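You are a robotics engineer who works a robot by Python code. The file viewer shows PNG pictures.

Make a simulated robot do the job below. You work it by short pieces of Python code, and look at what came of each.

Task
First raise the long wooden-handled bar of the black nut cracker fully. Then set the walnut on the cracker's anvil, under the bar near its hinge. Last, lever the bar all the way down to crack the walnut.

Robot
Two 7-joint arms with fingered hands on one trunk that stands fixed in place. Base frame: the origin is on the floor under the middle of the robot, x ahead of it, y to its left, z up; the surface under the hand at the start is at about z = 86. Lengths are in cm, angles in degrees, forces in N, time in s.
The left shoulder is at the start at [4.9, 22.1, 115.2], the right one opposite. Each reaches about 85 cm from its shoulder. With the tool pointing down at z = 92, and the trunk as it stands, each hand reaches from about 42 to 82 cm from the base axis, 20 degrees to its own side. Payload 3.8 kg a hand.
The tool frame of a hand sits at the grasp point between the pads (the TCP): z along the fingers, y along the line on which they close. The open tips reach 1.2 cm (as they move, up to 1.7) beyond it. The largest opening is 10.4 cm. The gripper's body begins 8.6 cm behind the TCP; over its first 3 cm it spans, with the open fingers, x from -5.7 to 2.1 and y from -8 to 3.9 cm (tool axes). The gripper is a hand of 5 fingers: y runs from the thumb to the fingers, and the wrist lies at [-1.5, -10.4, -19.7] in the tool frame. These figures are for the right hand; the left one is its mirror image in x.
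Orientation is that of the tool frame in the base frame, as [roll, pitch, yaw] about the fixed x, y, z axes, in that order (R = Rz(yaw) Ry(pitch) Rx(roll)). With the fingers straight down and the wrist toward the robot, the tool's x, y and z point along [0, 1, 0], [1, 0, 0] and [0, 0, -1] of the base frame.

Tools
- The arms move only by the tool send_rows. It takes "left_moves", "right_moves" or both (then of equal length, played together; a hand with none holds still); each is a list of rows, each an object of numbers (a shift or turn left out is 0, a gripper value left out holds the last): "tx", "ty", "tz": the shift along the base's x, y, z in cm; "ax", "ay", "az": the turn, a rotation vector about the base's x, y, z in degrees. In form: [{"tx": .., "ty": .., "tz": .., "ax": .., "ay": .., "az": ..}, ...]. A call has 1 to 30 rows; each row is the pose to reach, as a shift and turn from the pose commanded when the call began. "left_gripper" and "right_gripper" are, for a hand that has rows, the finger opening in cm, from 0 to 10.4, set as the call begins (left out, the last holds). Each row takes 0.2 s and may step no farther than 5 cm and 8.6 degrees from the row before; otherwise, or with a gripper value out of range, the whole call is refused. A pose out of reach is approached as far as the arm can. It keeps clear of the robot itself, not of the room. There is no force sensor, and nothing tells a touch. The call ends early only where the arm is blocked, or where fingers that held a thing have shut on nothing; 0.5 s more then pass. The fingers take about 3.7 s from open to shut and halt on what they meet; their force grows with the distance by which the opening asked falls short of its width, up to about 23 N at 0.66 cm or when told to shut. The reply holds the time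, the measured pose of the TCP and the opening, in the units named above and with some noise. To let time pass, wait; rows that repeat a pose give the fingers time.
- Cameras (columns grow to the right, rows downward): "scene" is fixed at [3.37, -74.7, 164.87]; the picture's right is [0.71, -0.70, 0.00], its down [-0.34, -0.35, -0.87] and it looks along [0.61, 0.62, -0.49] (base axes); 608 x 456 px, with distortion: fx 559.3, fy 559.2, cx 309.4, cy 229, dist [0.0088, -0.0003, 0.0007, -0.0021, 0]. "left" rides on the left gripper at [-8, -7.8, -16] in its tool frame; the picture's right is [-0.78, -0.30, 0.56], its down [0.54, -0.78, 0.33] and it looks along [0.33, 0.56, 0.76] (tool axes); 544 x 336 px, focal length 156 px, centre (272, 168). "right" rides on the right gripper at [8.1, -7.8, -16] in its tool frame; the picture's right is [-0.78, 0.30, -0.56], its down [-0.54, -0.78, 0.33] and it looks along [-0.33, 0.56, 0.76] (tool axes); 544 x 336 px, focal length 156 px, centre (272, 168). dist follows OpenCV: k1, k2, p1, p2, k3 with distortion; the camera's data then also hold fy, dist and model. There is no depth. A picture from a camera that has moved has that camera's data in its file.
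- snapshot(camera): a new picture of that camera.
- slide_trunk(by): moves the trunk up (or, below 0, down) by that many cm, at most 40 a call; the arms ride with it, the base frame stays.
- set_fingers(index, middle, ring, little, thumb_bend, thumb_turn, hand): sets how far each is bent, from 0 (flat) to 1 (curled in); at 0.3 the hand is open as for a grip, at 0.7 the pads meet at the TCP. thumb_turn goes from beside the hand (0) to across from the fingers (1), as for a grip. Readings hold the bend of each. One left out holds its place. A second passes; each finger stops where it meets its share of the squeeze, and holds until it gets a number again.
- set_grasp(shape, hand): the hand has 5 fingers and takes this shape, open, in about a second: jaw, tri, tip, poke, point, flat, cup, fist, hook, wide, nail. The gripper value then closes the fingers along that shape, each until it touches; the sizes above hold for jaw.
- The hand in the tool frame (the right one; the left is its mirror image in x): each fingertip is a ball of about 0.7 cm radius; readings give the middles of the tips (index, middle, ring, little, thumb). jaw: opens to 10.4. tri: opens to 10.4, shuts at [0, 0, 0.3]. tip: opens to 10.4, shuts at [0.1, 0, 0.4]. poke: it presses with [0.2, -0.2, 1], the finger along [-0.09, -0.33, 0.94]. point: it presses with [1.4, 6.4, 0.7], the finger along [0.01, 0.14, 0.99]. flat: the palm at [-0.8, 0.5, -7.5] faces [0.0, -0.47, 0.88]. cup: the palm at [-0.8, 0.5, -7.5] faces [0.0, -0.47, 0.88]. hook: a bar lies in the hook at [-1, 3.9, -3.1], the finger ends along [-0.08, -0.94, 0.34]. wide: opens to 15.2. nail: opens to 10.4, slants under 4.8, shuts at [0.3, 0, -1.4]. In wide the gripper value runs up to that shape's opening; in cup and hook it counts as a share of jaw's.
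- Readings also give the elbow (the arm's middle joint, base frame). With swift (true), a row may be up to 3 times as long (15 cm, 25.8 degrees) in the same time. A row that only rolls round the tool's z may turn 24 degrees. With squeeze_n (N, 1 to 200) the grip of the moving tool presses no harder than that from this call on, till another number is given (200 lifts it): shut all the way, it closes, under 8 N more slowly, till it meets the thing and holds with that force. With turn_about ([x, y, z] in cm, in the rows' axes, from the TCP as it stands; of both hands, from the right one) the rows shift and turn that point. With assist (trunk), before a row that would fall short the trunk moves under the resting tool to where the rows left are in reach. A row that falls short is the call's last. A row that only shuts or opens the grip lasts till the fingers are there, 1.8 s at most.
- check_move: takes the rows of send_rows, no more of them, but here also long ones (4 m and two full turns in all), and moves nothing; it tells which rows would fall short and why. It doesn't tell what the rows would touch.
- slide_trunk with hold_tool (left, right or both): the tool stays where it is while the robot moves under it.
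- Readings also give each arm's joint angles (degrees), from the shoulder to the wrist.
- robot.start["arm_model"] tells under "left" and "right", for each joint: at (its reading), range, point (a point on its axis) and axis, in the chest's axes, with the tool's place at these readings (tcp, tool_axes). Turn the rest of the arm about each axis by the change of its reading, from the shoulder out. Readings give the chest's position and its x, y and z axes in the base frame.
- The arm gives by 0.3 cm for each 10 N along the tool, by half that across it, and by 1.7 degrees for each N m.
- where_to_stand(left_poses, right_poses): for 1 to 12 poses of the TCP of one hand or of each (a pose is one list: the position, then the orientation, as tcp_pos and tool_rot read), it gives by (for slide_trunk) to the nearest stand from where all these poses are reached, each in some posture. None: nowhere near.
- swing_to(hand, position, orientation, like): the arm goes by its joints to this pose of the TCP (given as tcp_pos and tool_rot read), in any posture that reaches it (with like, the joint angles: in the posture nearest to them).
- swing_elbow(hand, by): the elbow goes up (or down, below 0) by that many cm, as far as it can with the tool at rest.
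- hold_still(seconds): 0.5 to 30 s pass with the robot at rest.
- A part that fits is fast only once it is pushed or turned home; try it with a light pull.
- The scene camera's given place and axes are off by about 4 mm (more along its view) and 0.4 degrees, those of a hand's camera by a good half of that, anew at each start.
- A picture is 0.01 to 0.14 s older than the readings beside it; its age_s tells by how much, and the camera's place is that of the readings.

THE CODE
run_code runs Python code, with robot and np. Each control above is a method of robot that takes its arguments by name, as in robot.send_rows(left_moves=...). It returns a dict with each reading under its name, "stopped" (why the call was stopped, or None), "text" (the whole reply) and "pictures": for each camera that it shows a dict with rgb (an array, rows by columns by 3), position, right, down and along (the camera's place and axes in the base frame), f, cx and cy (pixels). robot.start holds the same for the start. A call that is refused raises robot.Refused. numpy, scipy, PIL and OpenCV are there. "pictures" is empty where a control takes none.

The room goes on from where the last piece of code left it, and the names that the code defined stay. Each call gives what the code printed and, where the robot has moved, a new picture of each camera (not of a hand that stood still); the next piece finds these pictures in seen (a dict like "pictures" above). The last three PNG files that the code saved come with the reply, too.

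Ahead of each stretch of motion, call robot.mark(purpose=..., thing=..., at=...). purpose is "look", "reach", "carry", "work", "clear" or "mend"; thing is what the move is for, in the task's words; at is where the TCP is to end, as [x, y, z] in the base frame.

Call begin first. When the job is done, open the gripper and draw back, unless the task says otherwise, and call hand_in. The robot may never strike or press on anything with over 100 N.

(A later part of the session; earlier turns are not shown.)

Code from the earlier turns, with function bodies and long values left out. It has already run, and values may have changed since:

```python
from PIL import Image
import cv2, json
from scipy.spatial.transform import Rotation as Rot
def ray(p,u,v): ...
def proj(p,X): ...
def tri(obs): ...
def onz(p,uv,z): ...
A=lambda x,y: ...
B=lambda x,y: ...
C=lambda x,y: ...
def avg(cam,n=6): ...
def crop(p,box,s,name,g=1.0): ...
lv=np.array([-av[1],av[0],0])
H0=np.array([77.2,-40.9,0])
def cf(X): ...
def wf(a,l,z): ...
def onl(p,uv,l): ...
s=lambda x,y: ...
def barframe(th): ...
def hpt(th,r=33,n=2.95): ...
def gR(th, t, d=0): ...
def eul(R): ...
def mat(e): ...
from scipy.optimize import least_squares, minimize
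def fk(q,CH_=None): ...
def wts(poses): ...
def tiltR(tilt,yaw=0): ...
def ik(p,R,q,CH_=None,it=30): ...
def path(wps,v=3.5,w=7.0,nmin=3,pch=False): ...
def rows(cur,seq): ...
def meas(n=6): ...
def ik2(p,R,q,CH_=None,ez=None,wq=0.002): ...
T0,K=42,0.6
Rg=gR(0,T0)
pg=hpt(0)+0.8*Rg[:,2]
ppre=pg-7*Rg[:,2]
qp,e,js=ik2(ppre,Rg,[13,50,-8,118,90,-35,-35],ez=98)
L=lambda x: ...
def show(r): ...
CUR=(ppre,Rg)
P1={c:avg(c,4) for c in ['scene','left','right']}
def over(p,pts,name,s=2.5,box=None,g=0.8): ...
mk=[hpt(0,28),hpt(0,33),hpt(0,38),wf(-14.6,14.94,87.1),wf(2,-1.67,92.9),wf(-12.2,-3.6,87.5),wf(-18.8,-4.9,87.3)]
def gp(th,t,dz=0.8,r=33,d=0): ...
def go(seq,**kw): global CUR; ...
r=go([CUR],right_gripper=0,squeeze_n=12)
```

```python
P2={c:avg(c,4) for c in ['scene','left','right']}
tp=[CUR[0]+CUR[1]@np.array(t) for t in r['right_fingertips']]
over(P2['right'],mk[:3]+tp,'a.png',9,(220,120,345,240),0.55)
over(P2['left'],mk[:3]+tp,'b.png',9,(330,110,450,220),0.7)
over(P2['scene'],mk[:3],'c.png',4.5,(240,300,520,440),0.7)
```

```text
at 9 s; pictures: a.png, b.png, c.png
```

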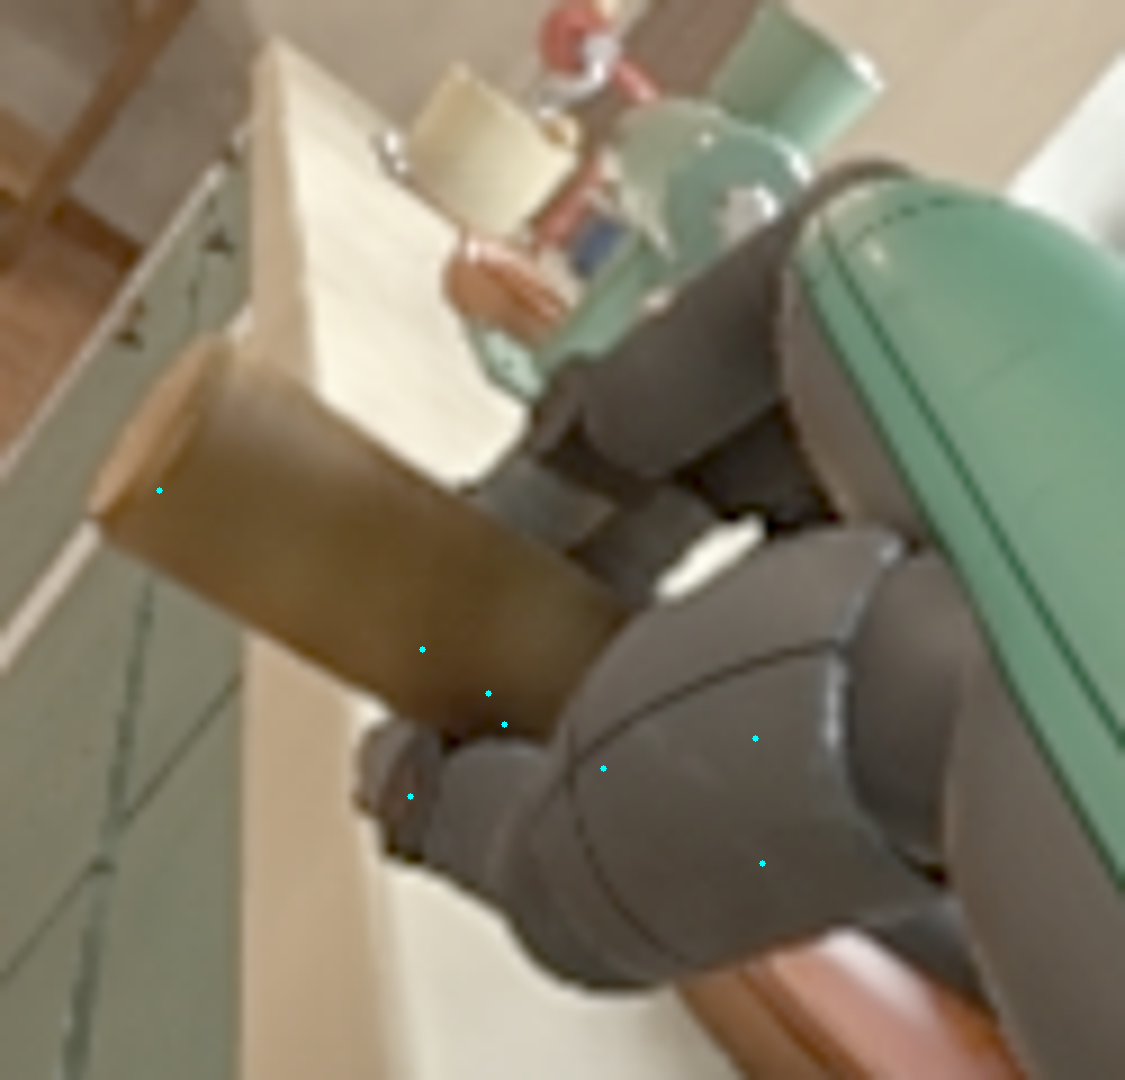

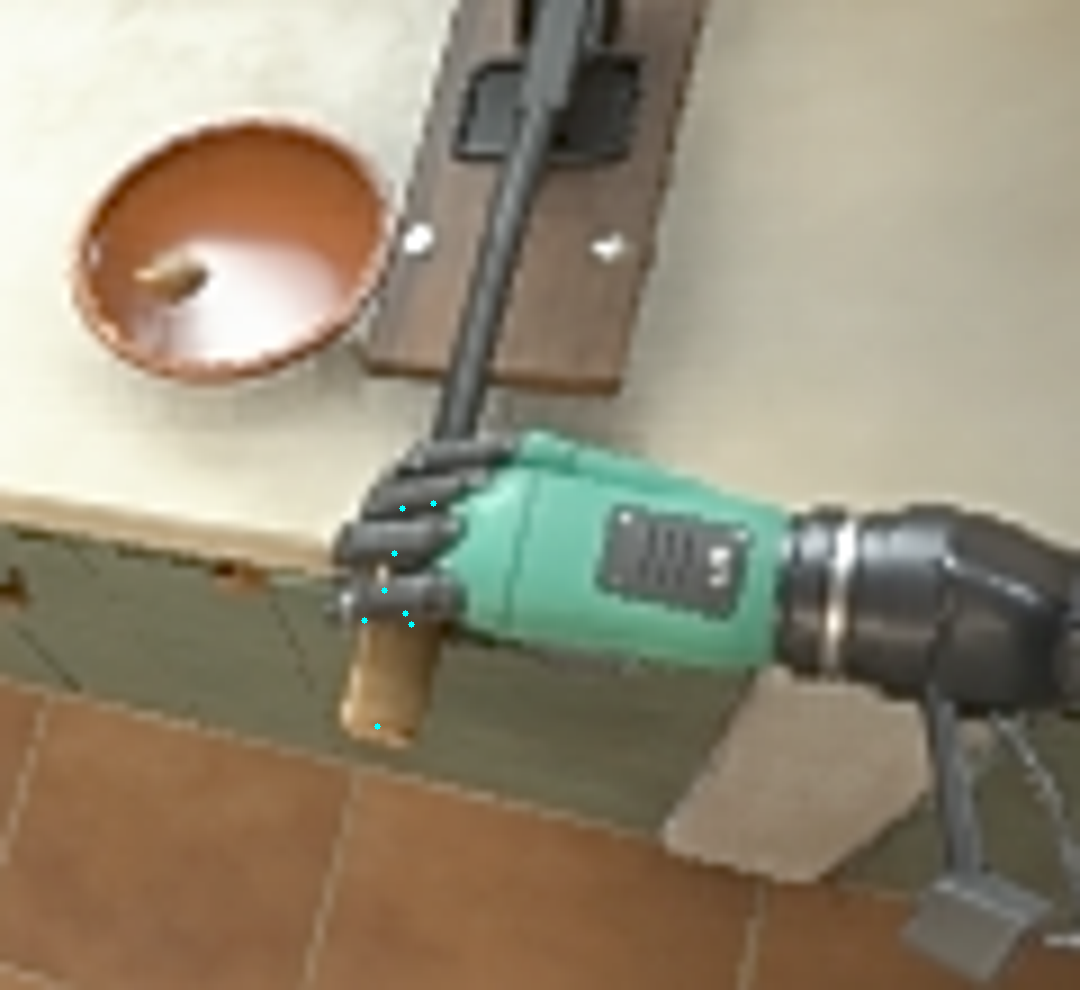

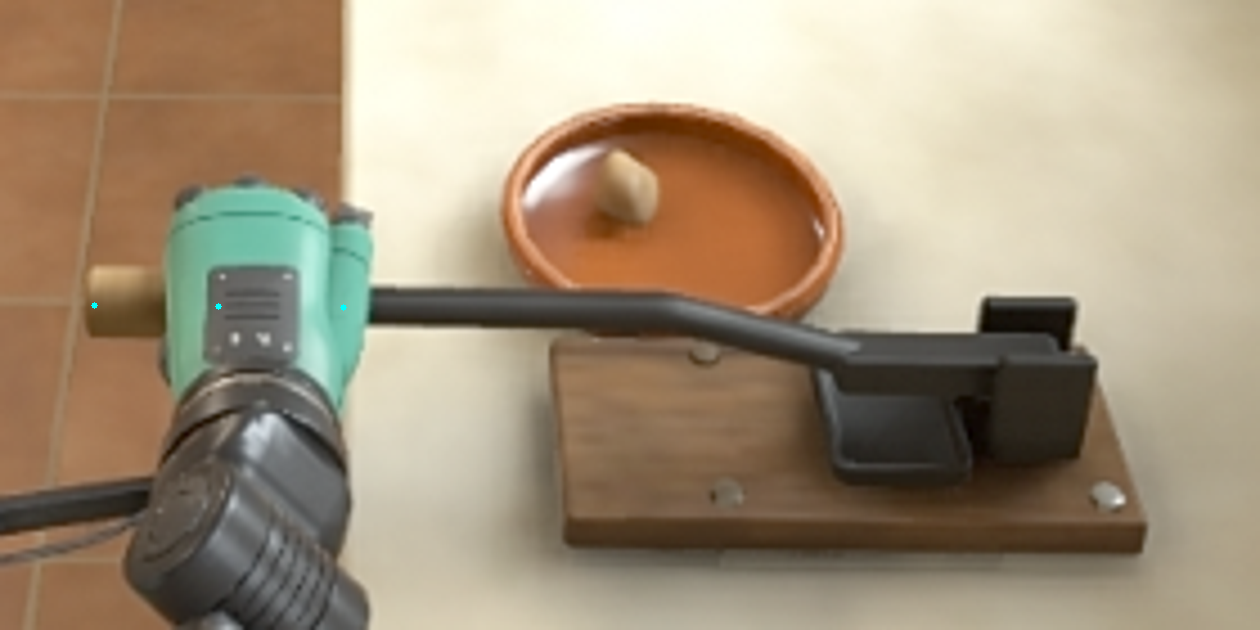

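```python
LO=-0.3
def gq(th,t=None,dz=1.55):
    t=T0+0.55*th if t is None else t
    p,R=gp(th,t,dz);return p+LO*lv,R
def ease(a,b,step):
    n=max(2,int(np.ceil(abs(b-a)/step+2)))
    vel=np.minimum(1,np.minimum((np.arange(n)+.7)/2.2,(n-np.arange(n)-.3)/2.8));return a+(b-a)*np.cumsum(vel)/vel.sum()
print(cf(gq(0.6)[0]),cf(CUR[0]))
robot.mark(purpose='work',thing='raise the wooden-handled bar fully',at=L(gq(75)[0]))
r=go([gq(th) for th in ease(0.6,46,4)])
def barpts(th): return [hpt(th,r,n) for r,n in [(0,0),(4,0),(7.5,0),(14.5,2.95),(21,2.95),(28,2.95),(38,2.95)]]
P3={c:avg(c,3) for c in ['scene','left','right']}
over(P3['scene'],barpts(46),'a.png',4,(240,200,520,440),0.7)
over(P3['right'],barpts(46),'b.png',9,(220,120,345,240),0.55)
```

```text
[-32.88   0.74  93.05] [-32.9    0.67  93.11]
stopped None t 12.0 cf [-21.37   1.5  116.25] rot [113.3, -45.8, 135.1] w 0.6 
 q [41.4, 55.7, -16.1, 95.4, 121.8, -23.6, -7.4] elbow [-39.58 -45.99 102.79] 
 tips [[0.61, 0.66, 0.41], [-1.01, 0.26, 0.23], [-2.66, 0.31, -0.14], [-4.15, 1.4, -1.26], [0.06, -1.0, 0.05]] [0.7, 0.71, 0.71, 0.67, 0.65, 1.0]
 err alz [-0.23  0.37 -0.02] rot err [-0.42 -0.2   0.39]
at 12 s; pictures: scene, right, a.png, b.png
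```

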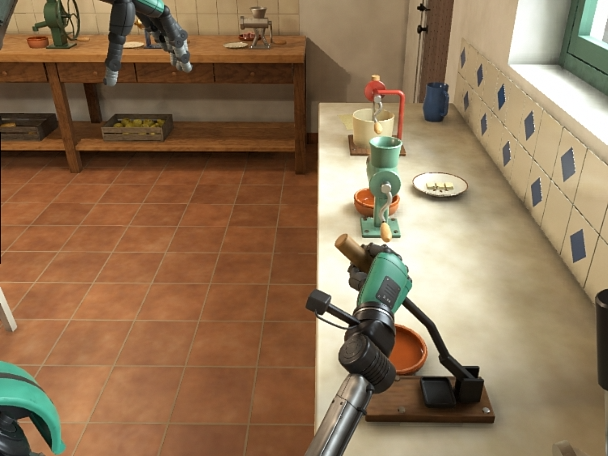

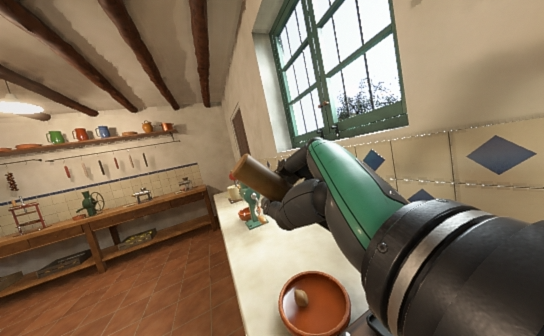

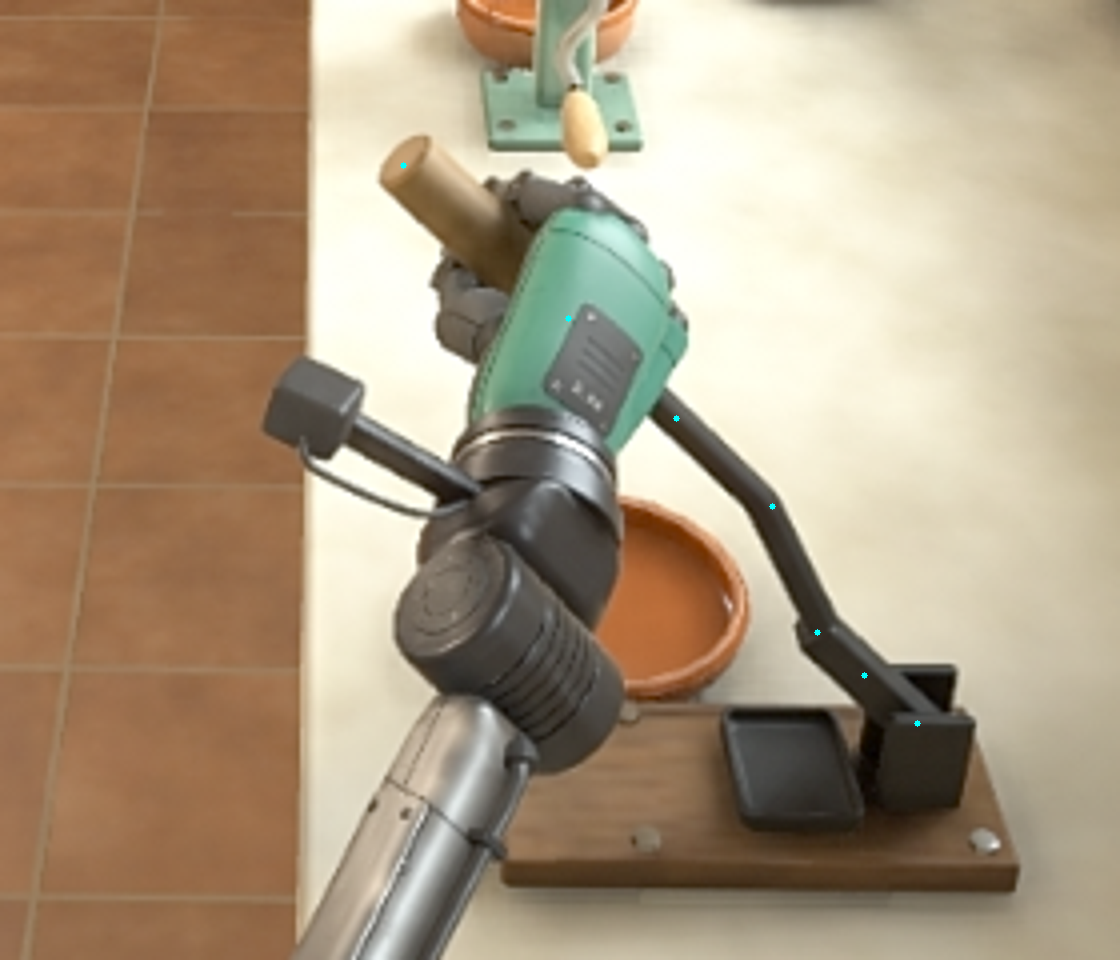

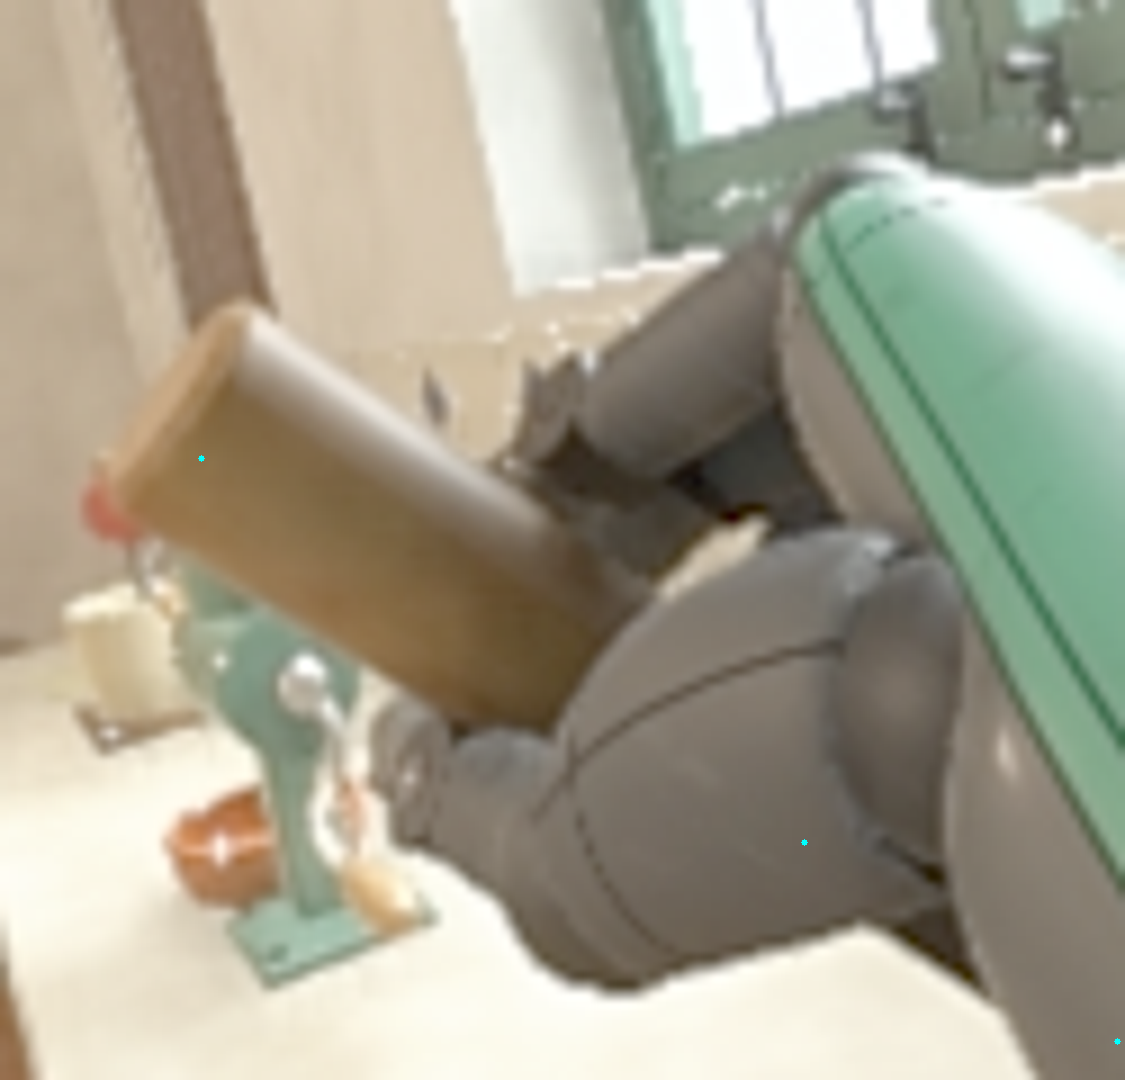

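```python
LO=0.1
th=46
def lag(r,th):
    R_,N_=barframe(th+5);e=np.array(r['right_tcp_pos'])-CUR[0]
    return e@N_,e@R_,r['right_fingertips'][4][1]
while th<92:
    th+=4
    r=go([gq(th-2),gq(th)])
    g=lag(r,th);print('TH',th,np.array(g))
    if r['stopped'] or g[0]<-0.5 or g[2]<-1.7 or np.linalg.norm(np.array(r['right_tcp_pos'])-CUR[0])>0.8: break
P4={c:avg(c,3) for c in ['scene','left','right']}
over(P4['scene'],barpts(th),'a.png',4,(300,160,580,440),0.7)
over(P4['right'],barpts(th),'b.png',9,(220,120,345,240),0.55)
```

```text
stopped None t 12.8 cf [-19.35   1.75 117.65] rot [111.0, -49.9, 135.1] w 0.63 
 q [45.6, 55.8, -19.0, 92.6, 120.8, -22.0, -1.8] elbow [-38.69 -45.44 103.15] 
 tips [[0.62, 0.45, 0.32], [-1.01, 0.26, 0.23], [-2.66, 0.31, -0.14], [-4.26, 1.24, -1.29], [0.06, -1.0, 0.05]] [0.71, 0.71, 0.71, 0.68, 0.65, 1.0]
 err alz [-0.08  0.2  -0.08] rot err [-0.32 -0.1   0.34]
TH 50 [-0.11 -0.02 -1.  ]
stopped None t 13.7 cf [-17.56   1.85 119.17] rot [108.7, -53.9, 135.3] w 0.59 
 q [50.3, 56.6, -22.9, 89.5, 121.6, -20.2, 2.5] elbow [-38.44 -44.98 104.38] 
 tips [[0.52, 0.48, 0.28], [-1.01, 0.26, 0.23], [-2.74, 0.17, -0.06], [-4.2, 1.19, -1.36], [0.04, -1.1, 0.21]] [0.71, 0.71, 0.71, 0.69, 0.65, 1.0]
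 err alz [-0.26  0.28  0.12] rot err [-0.24 -0.1   0.48]
TH 54 [-0.16  0.24 -1.1 ]
stopped None t 14.5 cf [-15.42   2.02 120.26] rot [105.9, -58.1, 135.8] w 0.58 
 q [54.6, 56.4, -26.0, 85.9, 120.5, -19.1, 8.0] elbow [-37.76 -44.12 105.42] 
 tips [[0.52, 0.48, 0.28], [-1.01, 0.26, 0.23], [-2.74, 0.17, -0.06], [-4.2, 1.19, -1.36], [0.02, -0.97, 0.25]] [0.71, 0.71, 0.71, 0.69, 0.66, 1.0]
 err alz [-0.17  0.43  0.04] rot err [0.11 0.1  0.49]
TH 58 [-0.14  0.11 -0.97]
stopped None t 15.2 cf [-13.19   1.81 121.11] rot [104.4, -62.1, 135.1] w 0.57 
 q [59.7, 56.8, -30.4, 82.5, 118.5, -18.0, 14.8] elbow [-37.32 -44.02 106.77] 
 tips [[0.52, 0.48, 0.28], [-1.01, 0.26, 0.23], [-2.74, 0.17, -0.06], [-4.2, 1.19, -1.36], [0.02, -0.97, 0.25]] [0.71, 0.71, 0.71, 0.69, 0.66, 1.0]
 err alz [-0.07  0.21 -0.14] rot err [-0.23  0.1   0.4 ]
TH 62 [-0.12 -0.1  -0.97]
stopped None t 16.0 cf [-11.08   2.   122.15] rot [101.9, -66.0, 135.2] w 0.56 
 q [64.2, 56.2, -34.1, 78.5, 116.5, -17.1, 20.6] elbow [-36.85 -43.08 107.32] 
 tips [[0.52, 0.48, 0.28], [-1.01, 0.26, 0.23], [-2.74, 0.17, -0.06], [-4.2, 1.19, -1.36], [-0.04, -0.97, 0.12]] [0.71, 0.71, 0.71, 0.69, 0.66, 1.0]
 err alz [-0.16  0.38  0.03] rot err [-0.08 -0.    0.24]
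TH 66 [-0.14  0.08 -0.97]
stopped None t 16.9 cf [ -8.72   1.99 122.76] rot [99.7, -70.2, 134.9] w 0.56 
 q [69.4, 55.7, -38.8, 74.2, 113.6, -16.4, 27.9] elbow [-36.17 -42.28 108.7 ] 
 tips [[0.52, 0.48, 0.28], [-1.01, 0.26, 0.23], [-2.74, 0.17, -0.06], [-4.2, 1.19, -1.36], [0.0, -0.91, 0.05]] [0.71, 0.71, 0.71, 0.69, 0.66, 1.0]
 err alz [-0.07  0.36 -0.07] rot err [-0.07  0.2  -0.05]
TH 70 [-0.08 -0.05 -0.91]
stopped None t 18.1 cf [ -6.57   2.   123.4 ] rot [98.3, -73.8, 134.6] w 0.29 
 q [75.4, 55.1, -44.8, 69.0, 114.4, -16.1, 31.8] elbow [-35.54 -41.27 109.98] 
 tips [[0.5, 0.46, 0.39], [-1.11, 0.21, 0.19], [-2.74, 0.17, -0.06], [-4.17, 1.2, -1.2], [0.02, -0.94, 0.19]] [0.7, 0.72, 0.71, 0.68, 0.67, 1.0]
 err alz [-0.22  0.36  0.02] rot err [-0.28 -0.2   0.42]
TH 74 [-0.21  0.06 -0.94]
stopped None t 18.8 cf [ -4.25   2.09 123.68] rot [95.8, -78.2, 134.9] w 0.5 
 q [80.0, 53.2, -48.4, 63.3, 112.0, -16.9, 37.7] elbow [-35.63 -39.73 111.01] 
 tips [[0.62, 0.31, 0.29], [-1.11, 0.21, 0.19], [-2.74, 0.17, -0.06], [-4.17, 1.2, -1.2], [0.01, -0.87, 0.09]] [0.71, 0.72, 0.71, 0.68, 0.66, 1.0]
 err alz [-0.24  0.45 -0.08] rot err [-0.14  0.2   0.44]
TH 78 [-0.25 -0.05 -0.87]
stopped None t 19.7 cf [ -2.87   2.   123.98] rot [92.2, -81.6, 135.9] w 0.64 
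 q [83.9, 51.7, -53.0, 59.0, 108.0, -15.9, 45.7] elbow [-35.46 -38.85 111.77] 
 tips [[0.63, -0.33, 0.11], [-1.11, 0.21, 0.19], [-2.74, 0.17, -0.06], [-4.17, 1.2, -1.2], [-0.17, -1.83, 0.35]] [0.73, 0.72, 0.71, 0.68, 0.62, 1.0]
 err alz [-1.22  0.35  0.  ] rot err [ 0.1  -0.4   0.07]
TH 82 [-1.22  0.07 -1.83]
at 20 s; pictures: scene, right, left, a.png, b.png
```

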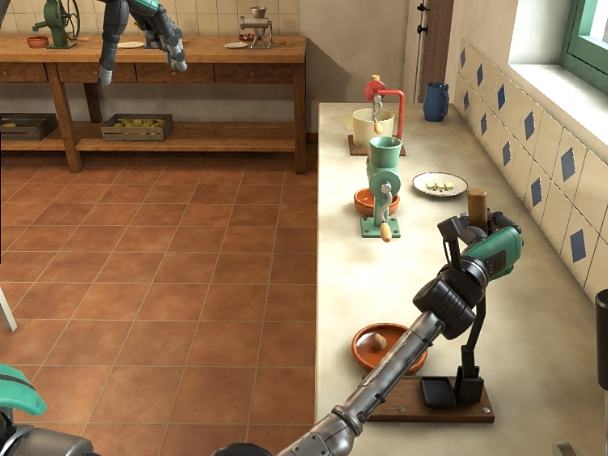

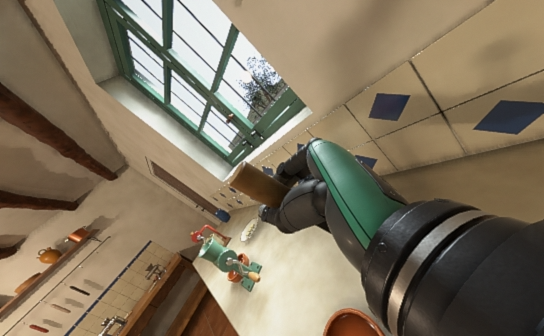

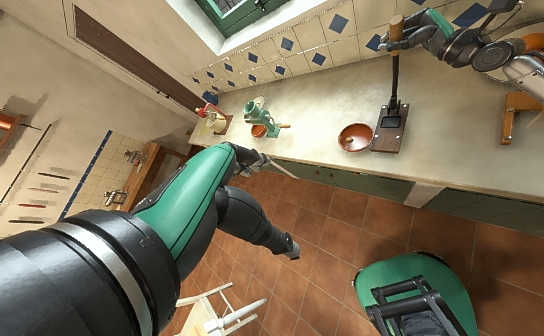

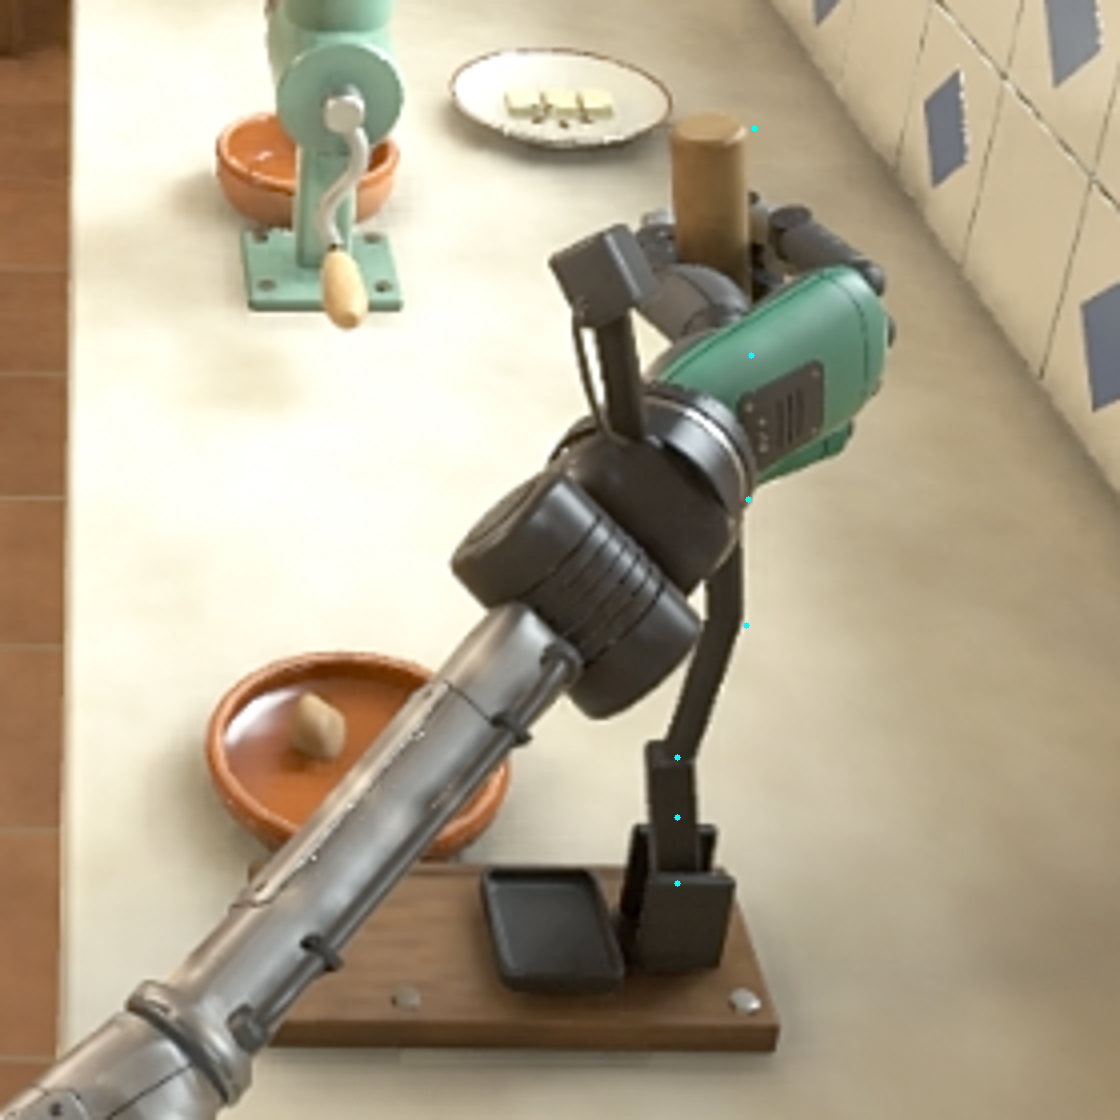

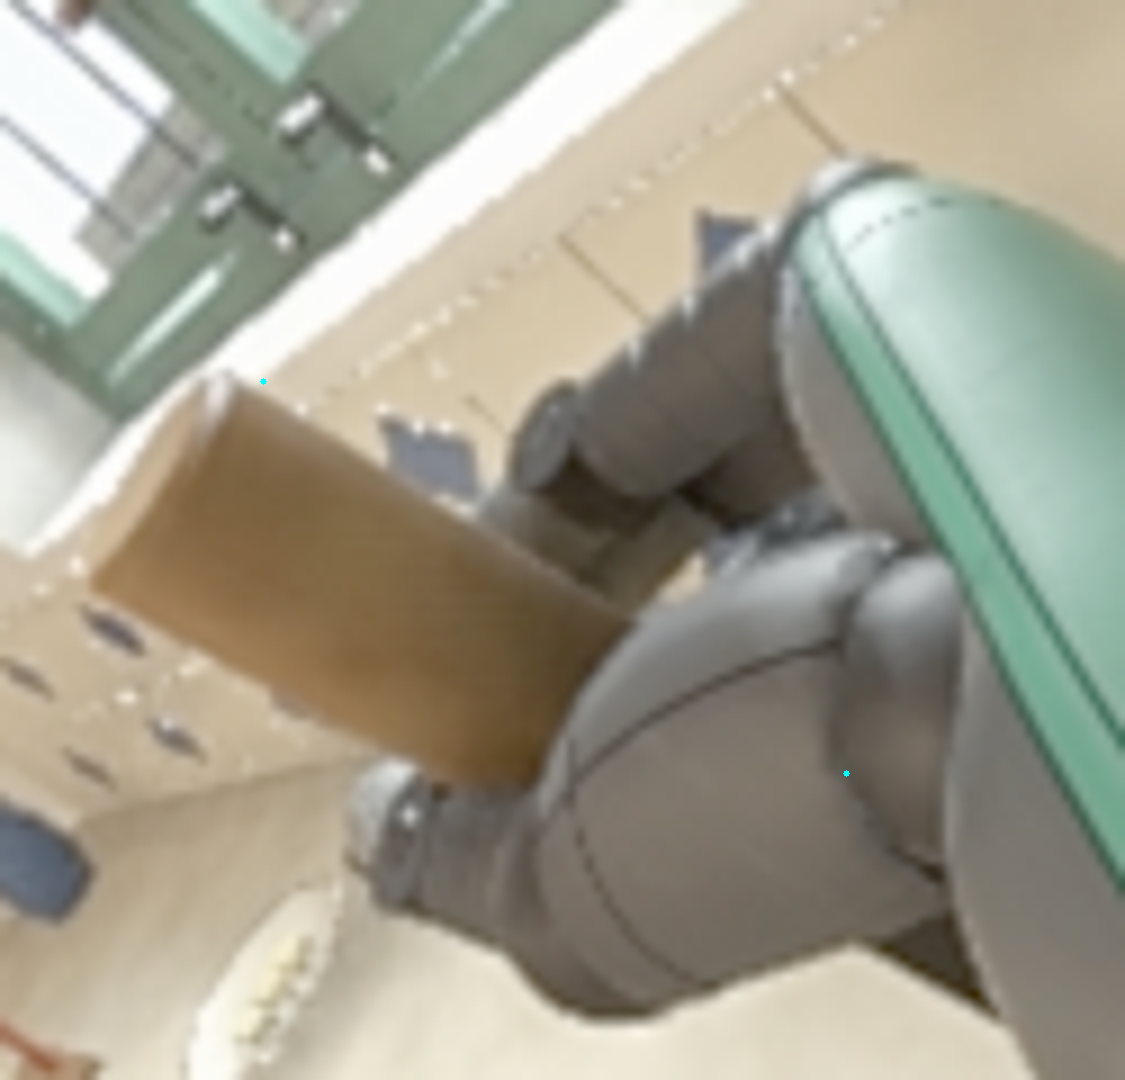

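```python
robot.mark(purpose='clear',thing='wooden handle of the raised bar',at=L(gq(79)[0]))
r=go([gq(81),gq(80),gq(79.3),gq(79)],right_gripper=5.5)
print(r['text'])
P5={c:avg(c,4) for c in ['scene','left','right']}
over(P5['scene'],barpts(78.3),'a.png',4,(300,160,580,440),0.7)
over(P3['right'],[wf(-14.6,14.94,87.1)],'b.png',12,(270,262,360,336),0.7)
over(P5['scene'],[wf(-14.6,14.94,87.1)],'c.png',12,(345,315,435,385),0.8)
```

```text
stopped None t 21.1 cf [ -3.31   1.62 123.8 ] rot [93.4, -79.0, 136.2] w 5.52 
 q [80.6, 52.9, -48.7, 61.9, 110.8, -16.8, 39.5] elbow [-35.68 -39.95 111.2 ] 
 tips [[0.55, 3.4, 0.45], [-1.04, 3.37, 0.35], [-2.67, 3.54, -0.01], [-4.25, 3.68, -1.15], [0.07, -3.66, 0.33]] [0.49, 0.49, 0.49, 0.49, 0.49, 1.0]
 err alz [ 0.12 -0.02 -0.03] rot err [ 0.22  0.   -0.07]
clock: 21.1
left_tcp_pos: [43.13, -1.32, 145.66]
left_tool_rot: [-179.9, -0.1, 90.0]
left_gripper_width: 10.39
left_shape: jaw
left_bend: [0.3, 0.3, 0.3, 0.3, 0.3, 0.97]
left_fingertips: [[-0.53, 5.89, 0.29], [1.07, 5.86, 0.44], [2.82, 6.05, -0.02], [4.28, 5.71, -2.0], [0.05, -5.88, 0.21]]
left_joint angles: [152.7, -6.2, -68.3, 30.1, 82.1, -115.2, 37.8]
left_elbow: [20.64, 16.47, 139.34]
right_tcp_pos: [76.0, -37.42, 123.8]
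right_tool_rot: [93.4, -79.0, 136.2]
right_gripper_width: 5.52
right_shape: jaw
right_bend: [0.49, 0.49, 0.49, 0.49, 0.49, 1.0]
right_fingertips: [[0.55, 3.4, 0.45], [-1.04, 3.37, 0.35], [-2.67, 3.54, -0.01], [-4.25, 3.68, -1.15], [0.07, -3.66, 0.33]]
right_joint angles: [80.6, 52.9, -48.7, 61.9, 110.8, -16.8, 39.5]
right_elbow: [23.73, -44.05, 111.2]
right joints allow a turn about the tool's z of: [70.0, 0.0]
trunk travel left (down, up): [-23.0, 22.7]
chest position: [0.89, 0.03, 115.74]
chest axes: [[0.9908, 0.0, -0.1354], [0.0, 1.0, 0.0005], [0.1354, -0.0005, 0.9908]]
at 21 s; pictures: scene, right, left, a.png, b.png, c.png
```

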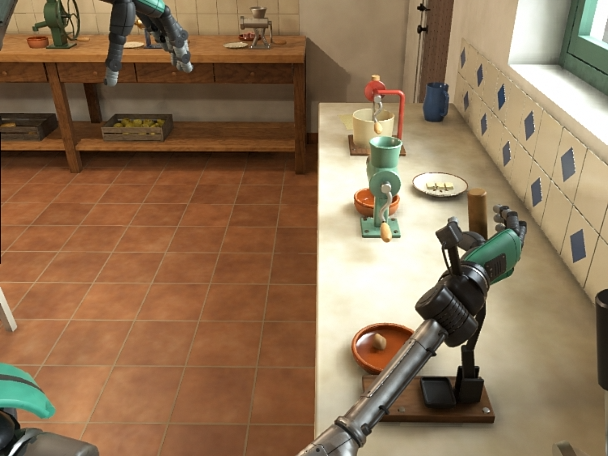

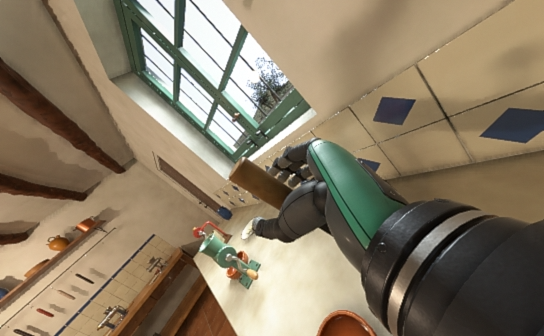

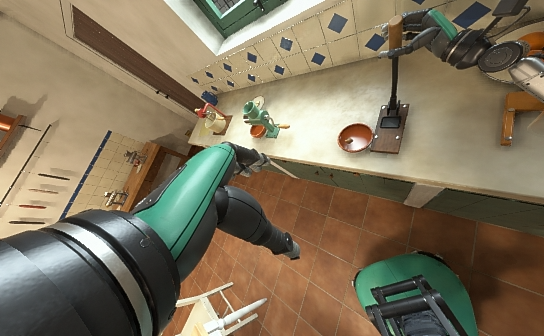

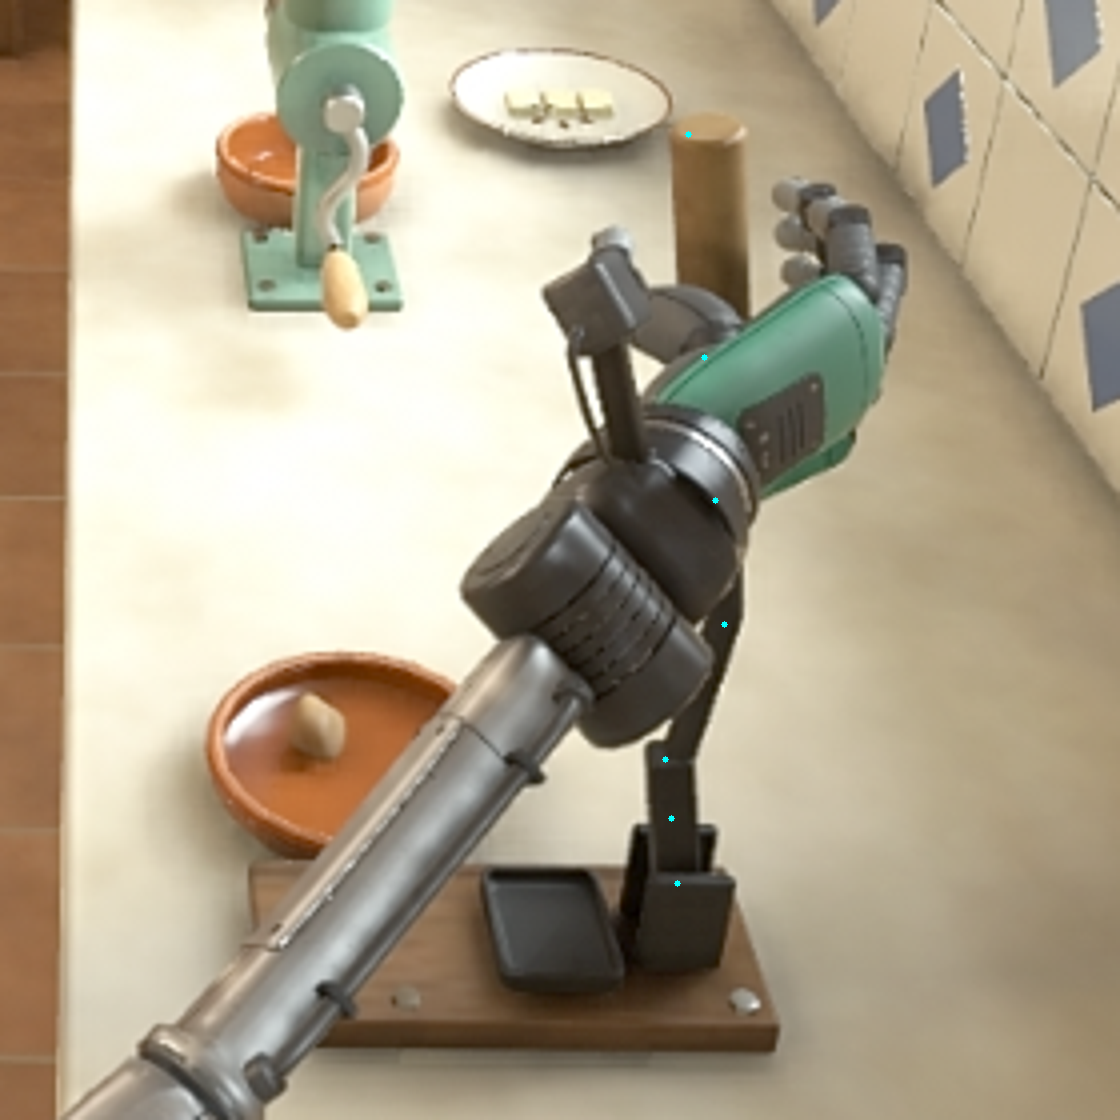

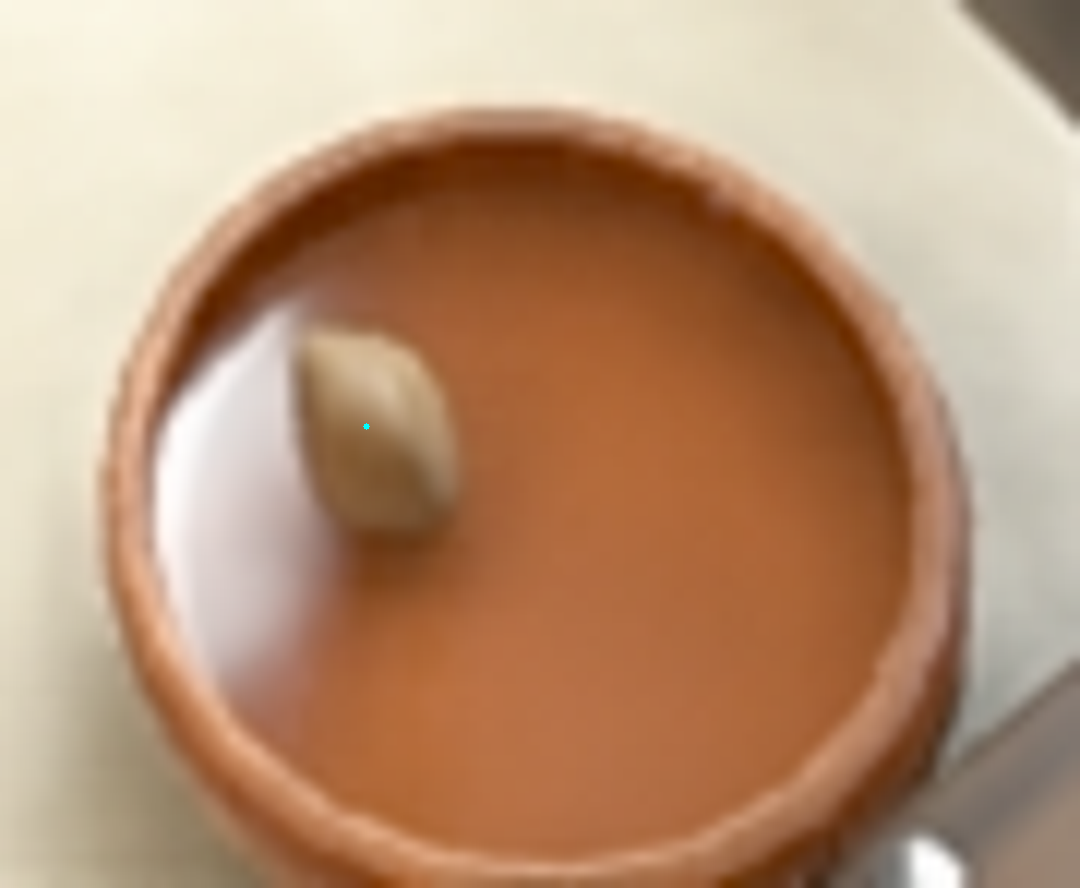

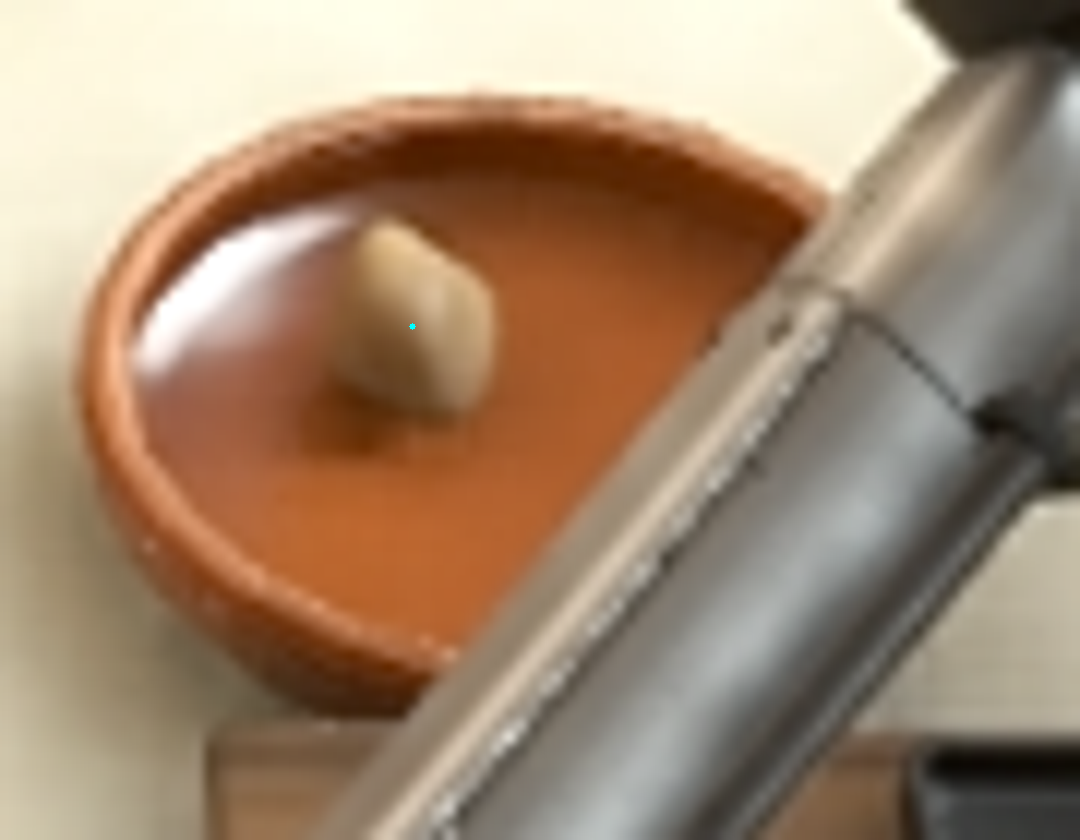

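```python
b3=lambda x,y:(P3['right'],(270+x/12-.5,262+y/12-.5))
c5=lambda x,y:(P5['scene'],(345+x/12-.5,315+y/12-.5))
X,e=tri([b3(378,432),c5(415,320),B(608,220),C(232,447)]);print('nut',cf(X),e)
X,e=tri([b3(378,432),B(608,220)]);print('nut R only',cf(X),e)
X,e=tri([b3(310,335),c5(382,222),B(600,185),C(198,445)]);print('tip',cf(X),e)
X,e=tri([b3(440,525),c5(455,405),B(622,255),C(265,445)]);print('tail',cf(X),e)
for xy in [(305,335),(380,328),(430,375),(458,460),(445,520),(400,540),(345,525),(305,440)]: print(cf(onz(*b3(*xy),87.3)))
# rim fit
rimR=[(520,120),(300,185),(150,360),(122,500),(170,680),(330,820),(540,868),(780,800),(920,630),(935,480),(860,300),(720,170)]
rimS=[(500,108),(280,150),(140,260),(103,400),(180,540),(330,630),(430,658),(700,145),(800,205)]
def rf(x):
    return [np.linalg.norm(cf(onz(*b3(*xy),x[2]))[:2]-x[:2])-x[3] for xy in rimR]+[np.linalg.norm(cf(onz(*c5(*xy),x[2]))[:2]-x[:2])-x[3] for xy in rimS]+[np.linalg.norm(cf(onz(*C(*xy),x[2]))[:2]-x[:2])-x[3] for xy in [(310,305),(200,350),(146,440),(180,510),(260,535),(370,495),(430,400),(395,330)]]+[np.linalg.norm(cf(onz(*B(*xy),x[2]))[:2]-x[:2])-x[3] for xy in [(610,124),(520,160),(498,220),(560,330),(690,380),(770,345),(795,280),(730,170)]]
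s_=least_squares(rf,[-12,13,88,7]);print('rim',s_.x,np.abs(s_.fun).max())
crop(P5['scene'],(405,355,505,425),12,'a.png',0.45)
crop(P5['left'],(365,90,420,155),16,'b.png',0.55)
```

```text
nut [-14.54  14.95  87.01] [0.15 0.17 0.15 0.26]
nut R only [-14.34  15.01  86.81] [0.03 0.03]
tip [-14.9   16.55  87.91] [0.17 0.19 0.35 0.36]
tail [-14.15  13.29  86.48] [0.22 0.27 0.15 0.14]
[-14.58  17.19  87.3 ]
[-13.24  16.4   87.3 ]
[-13.04  14.94  87.3 ]
[-13.65  13.2   87.3 ]
[-14.53  12.41  87.3 ]
[-15.42  12.58  87.3 ]
[-16.09  13.39  87.3 ]
[-15.81  15.24  87.3 ]
rim [-12.91  12.64  87.9    7.32] 0.5950617491718306
at 21 s; pictures: a.png, b.png
```

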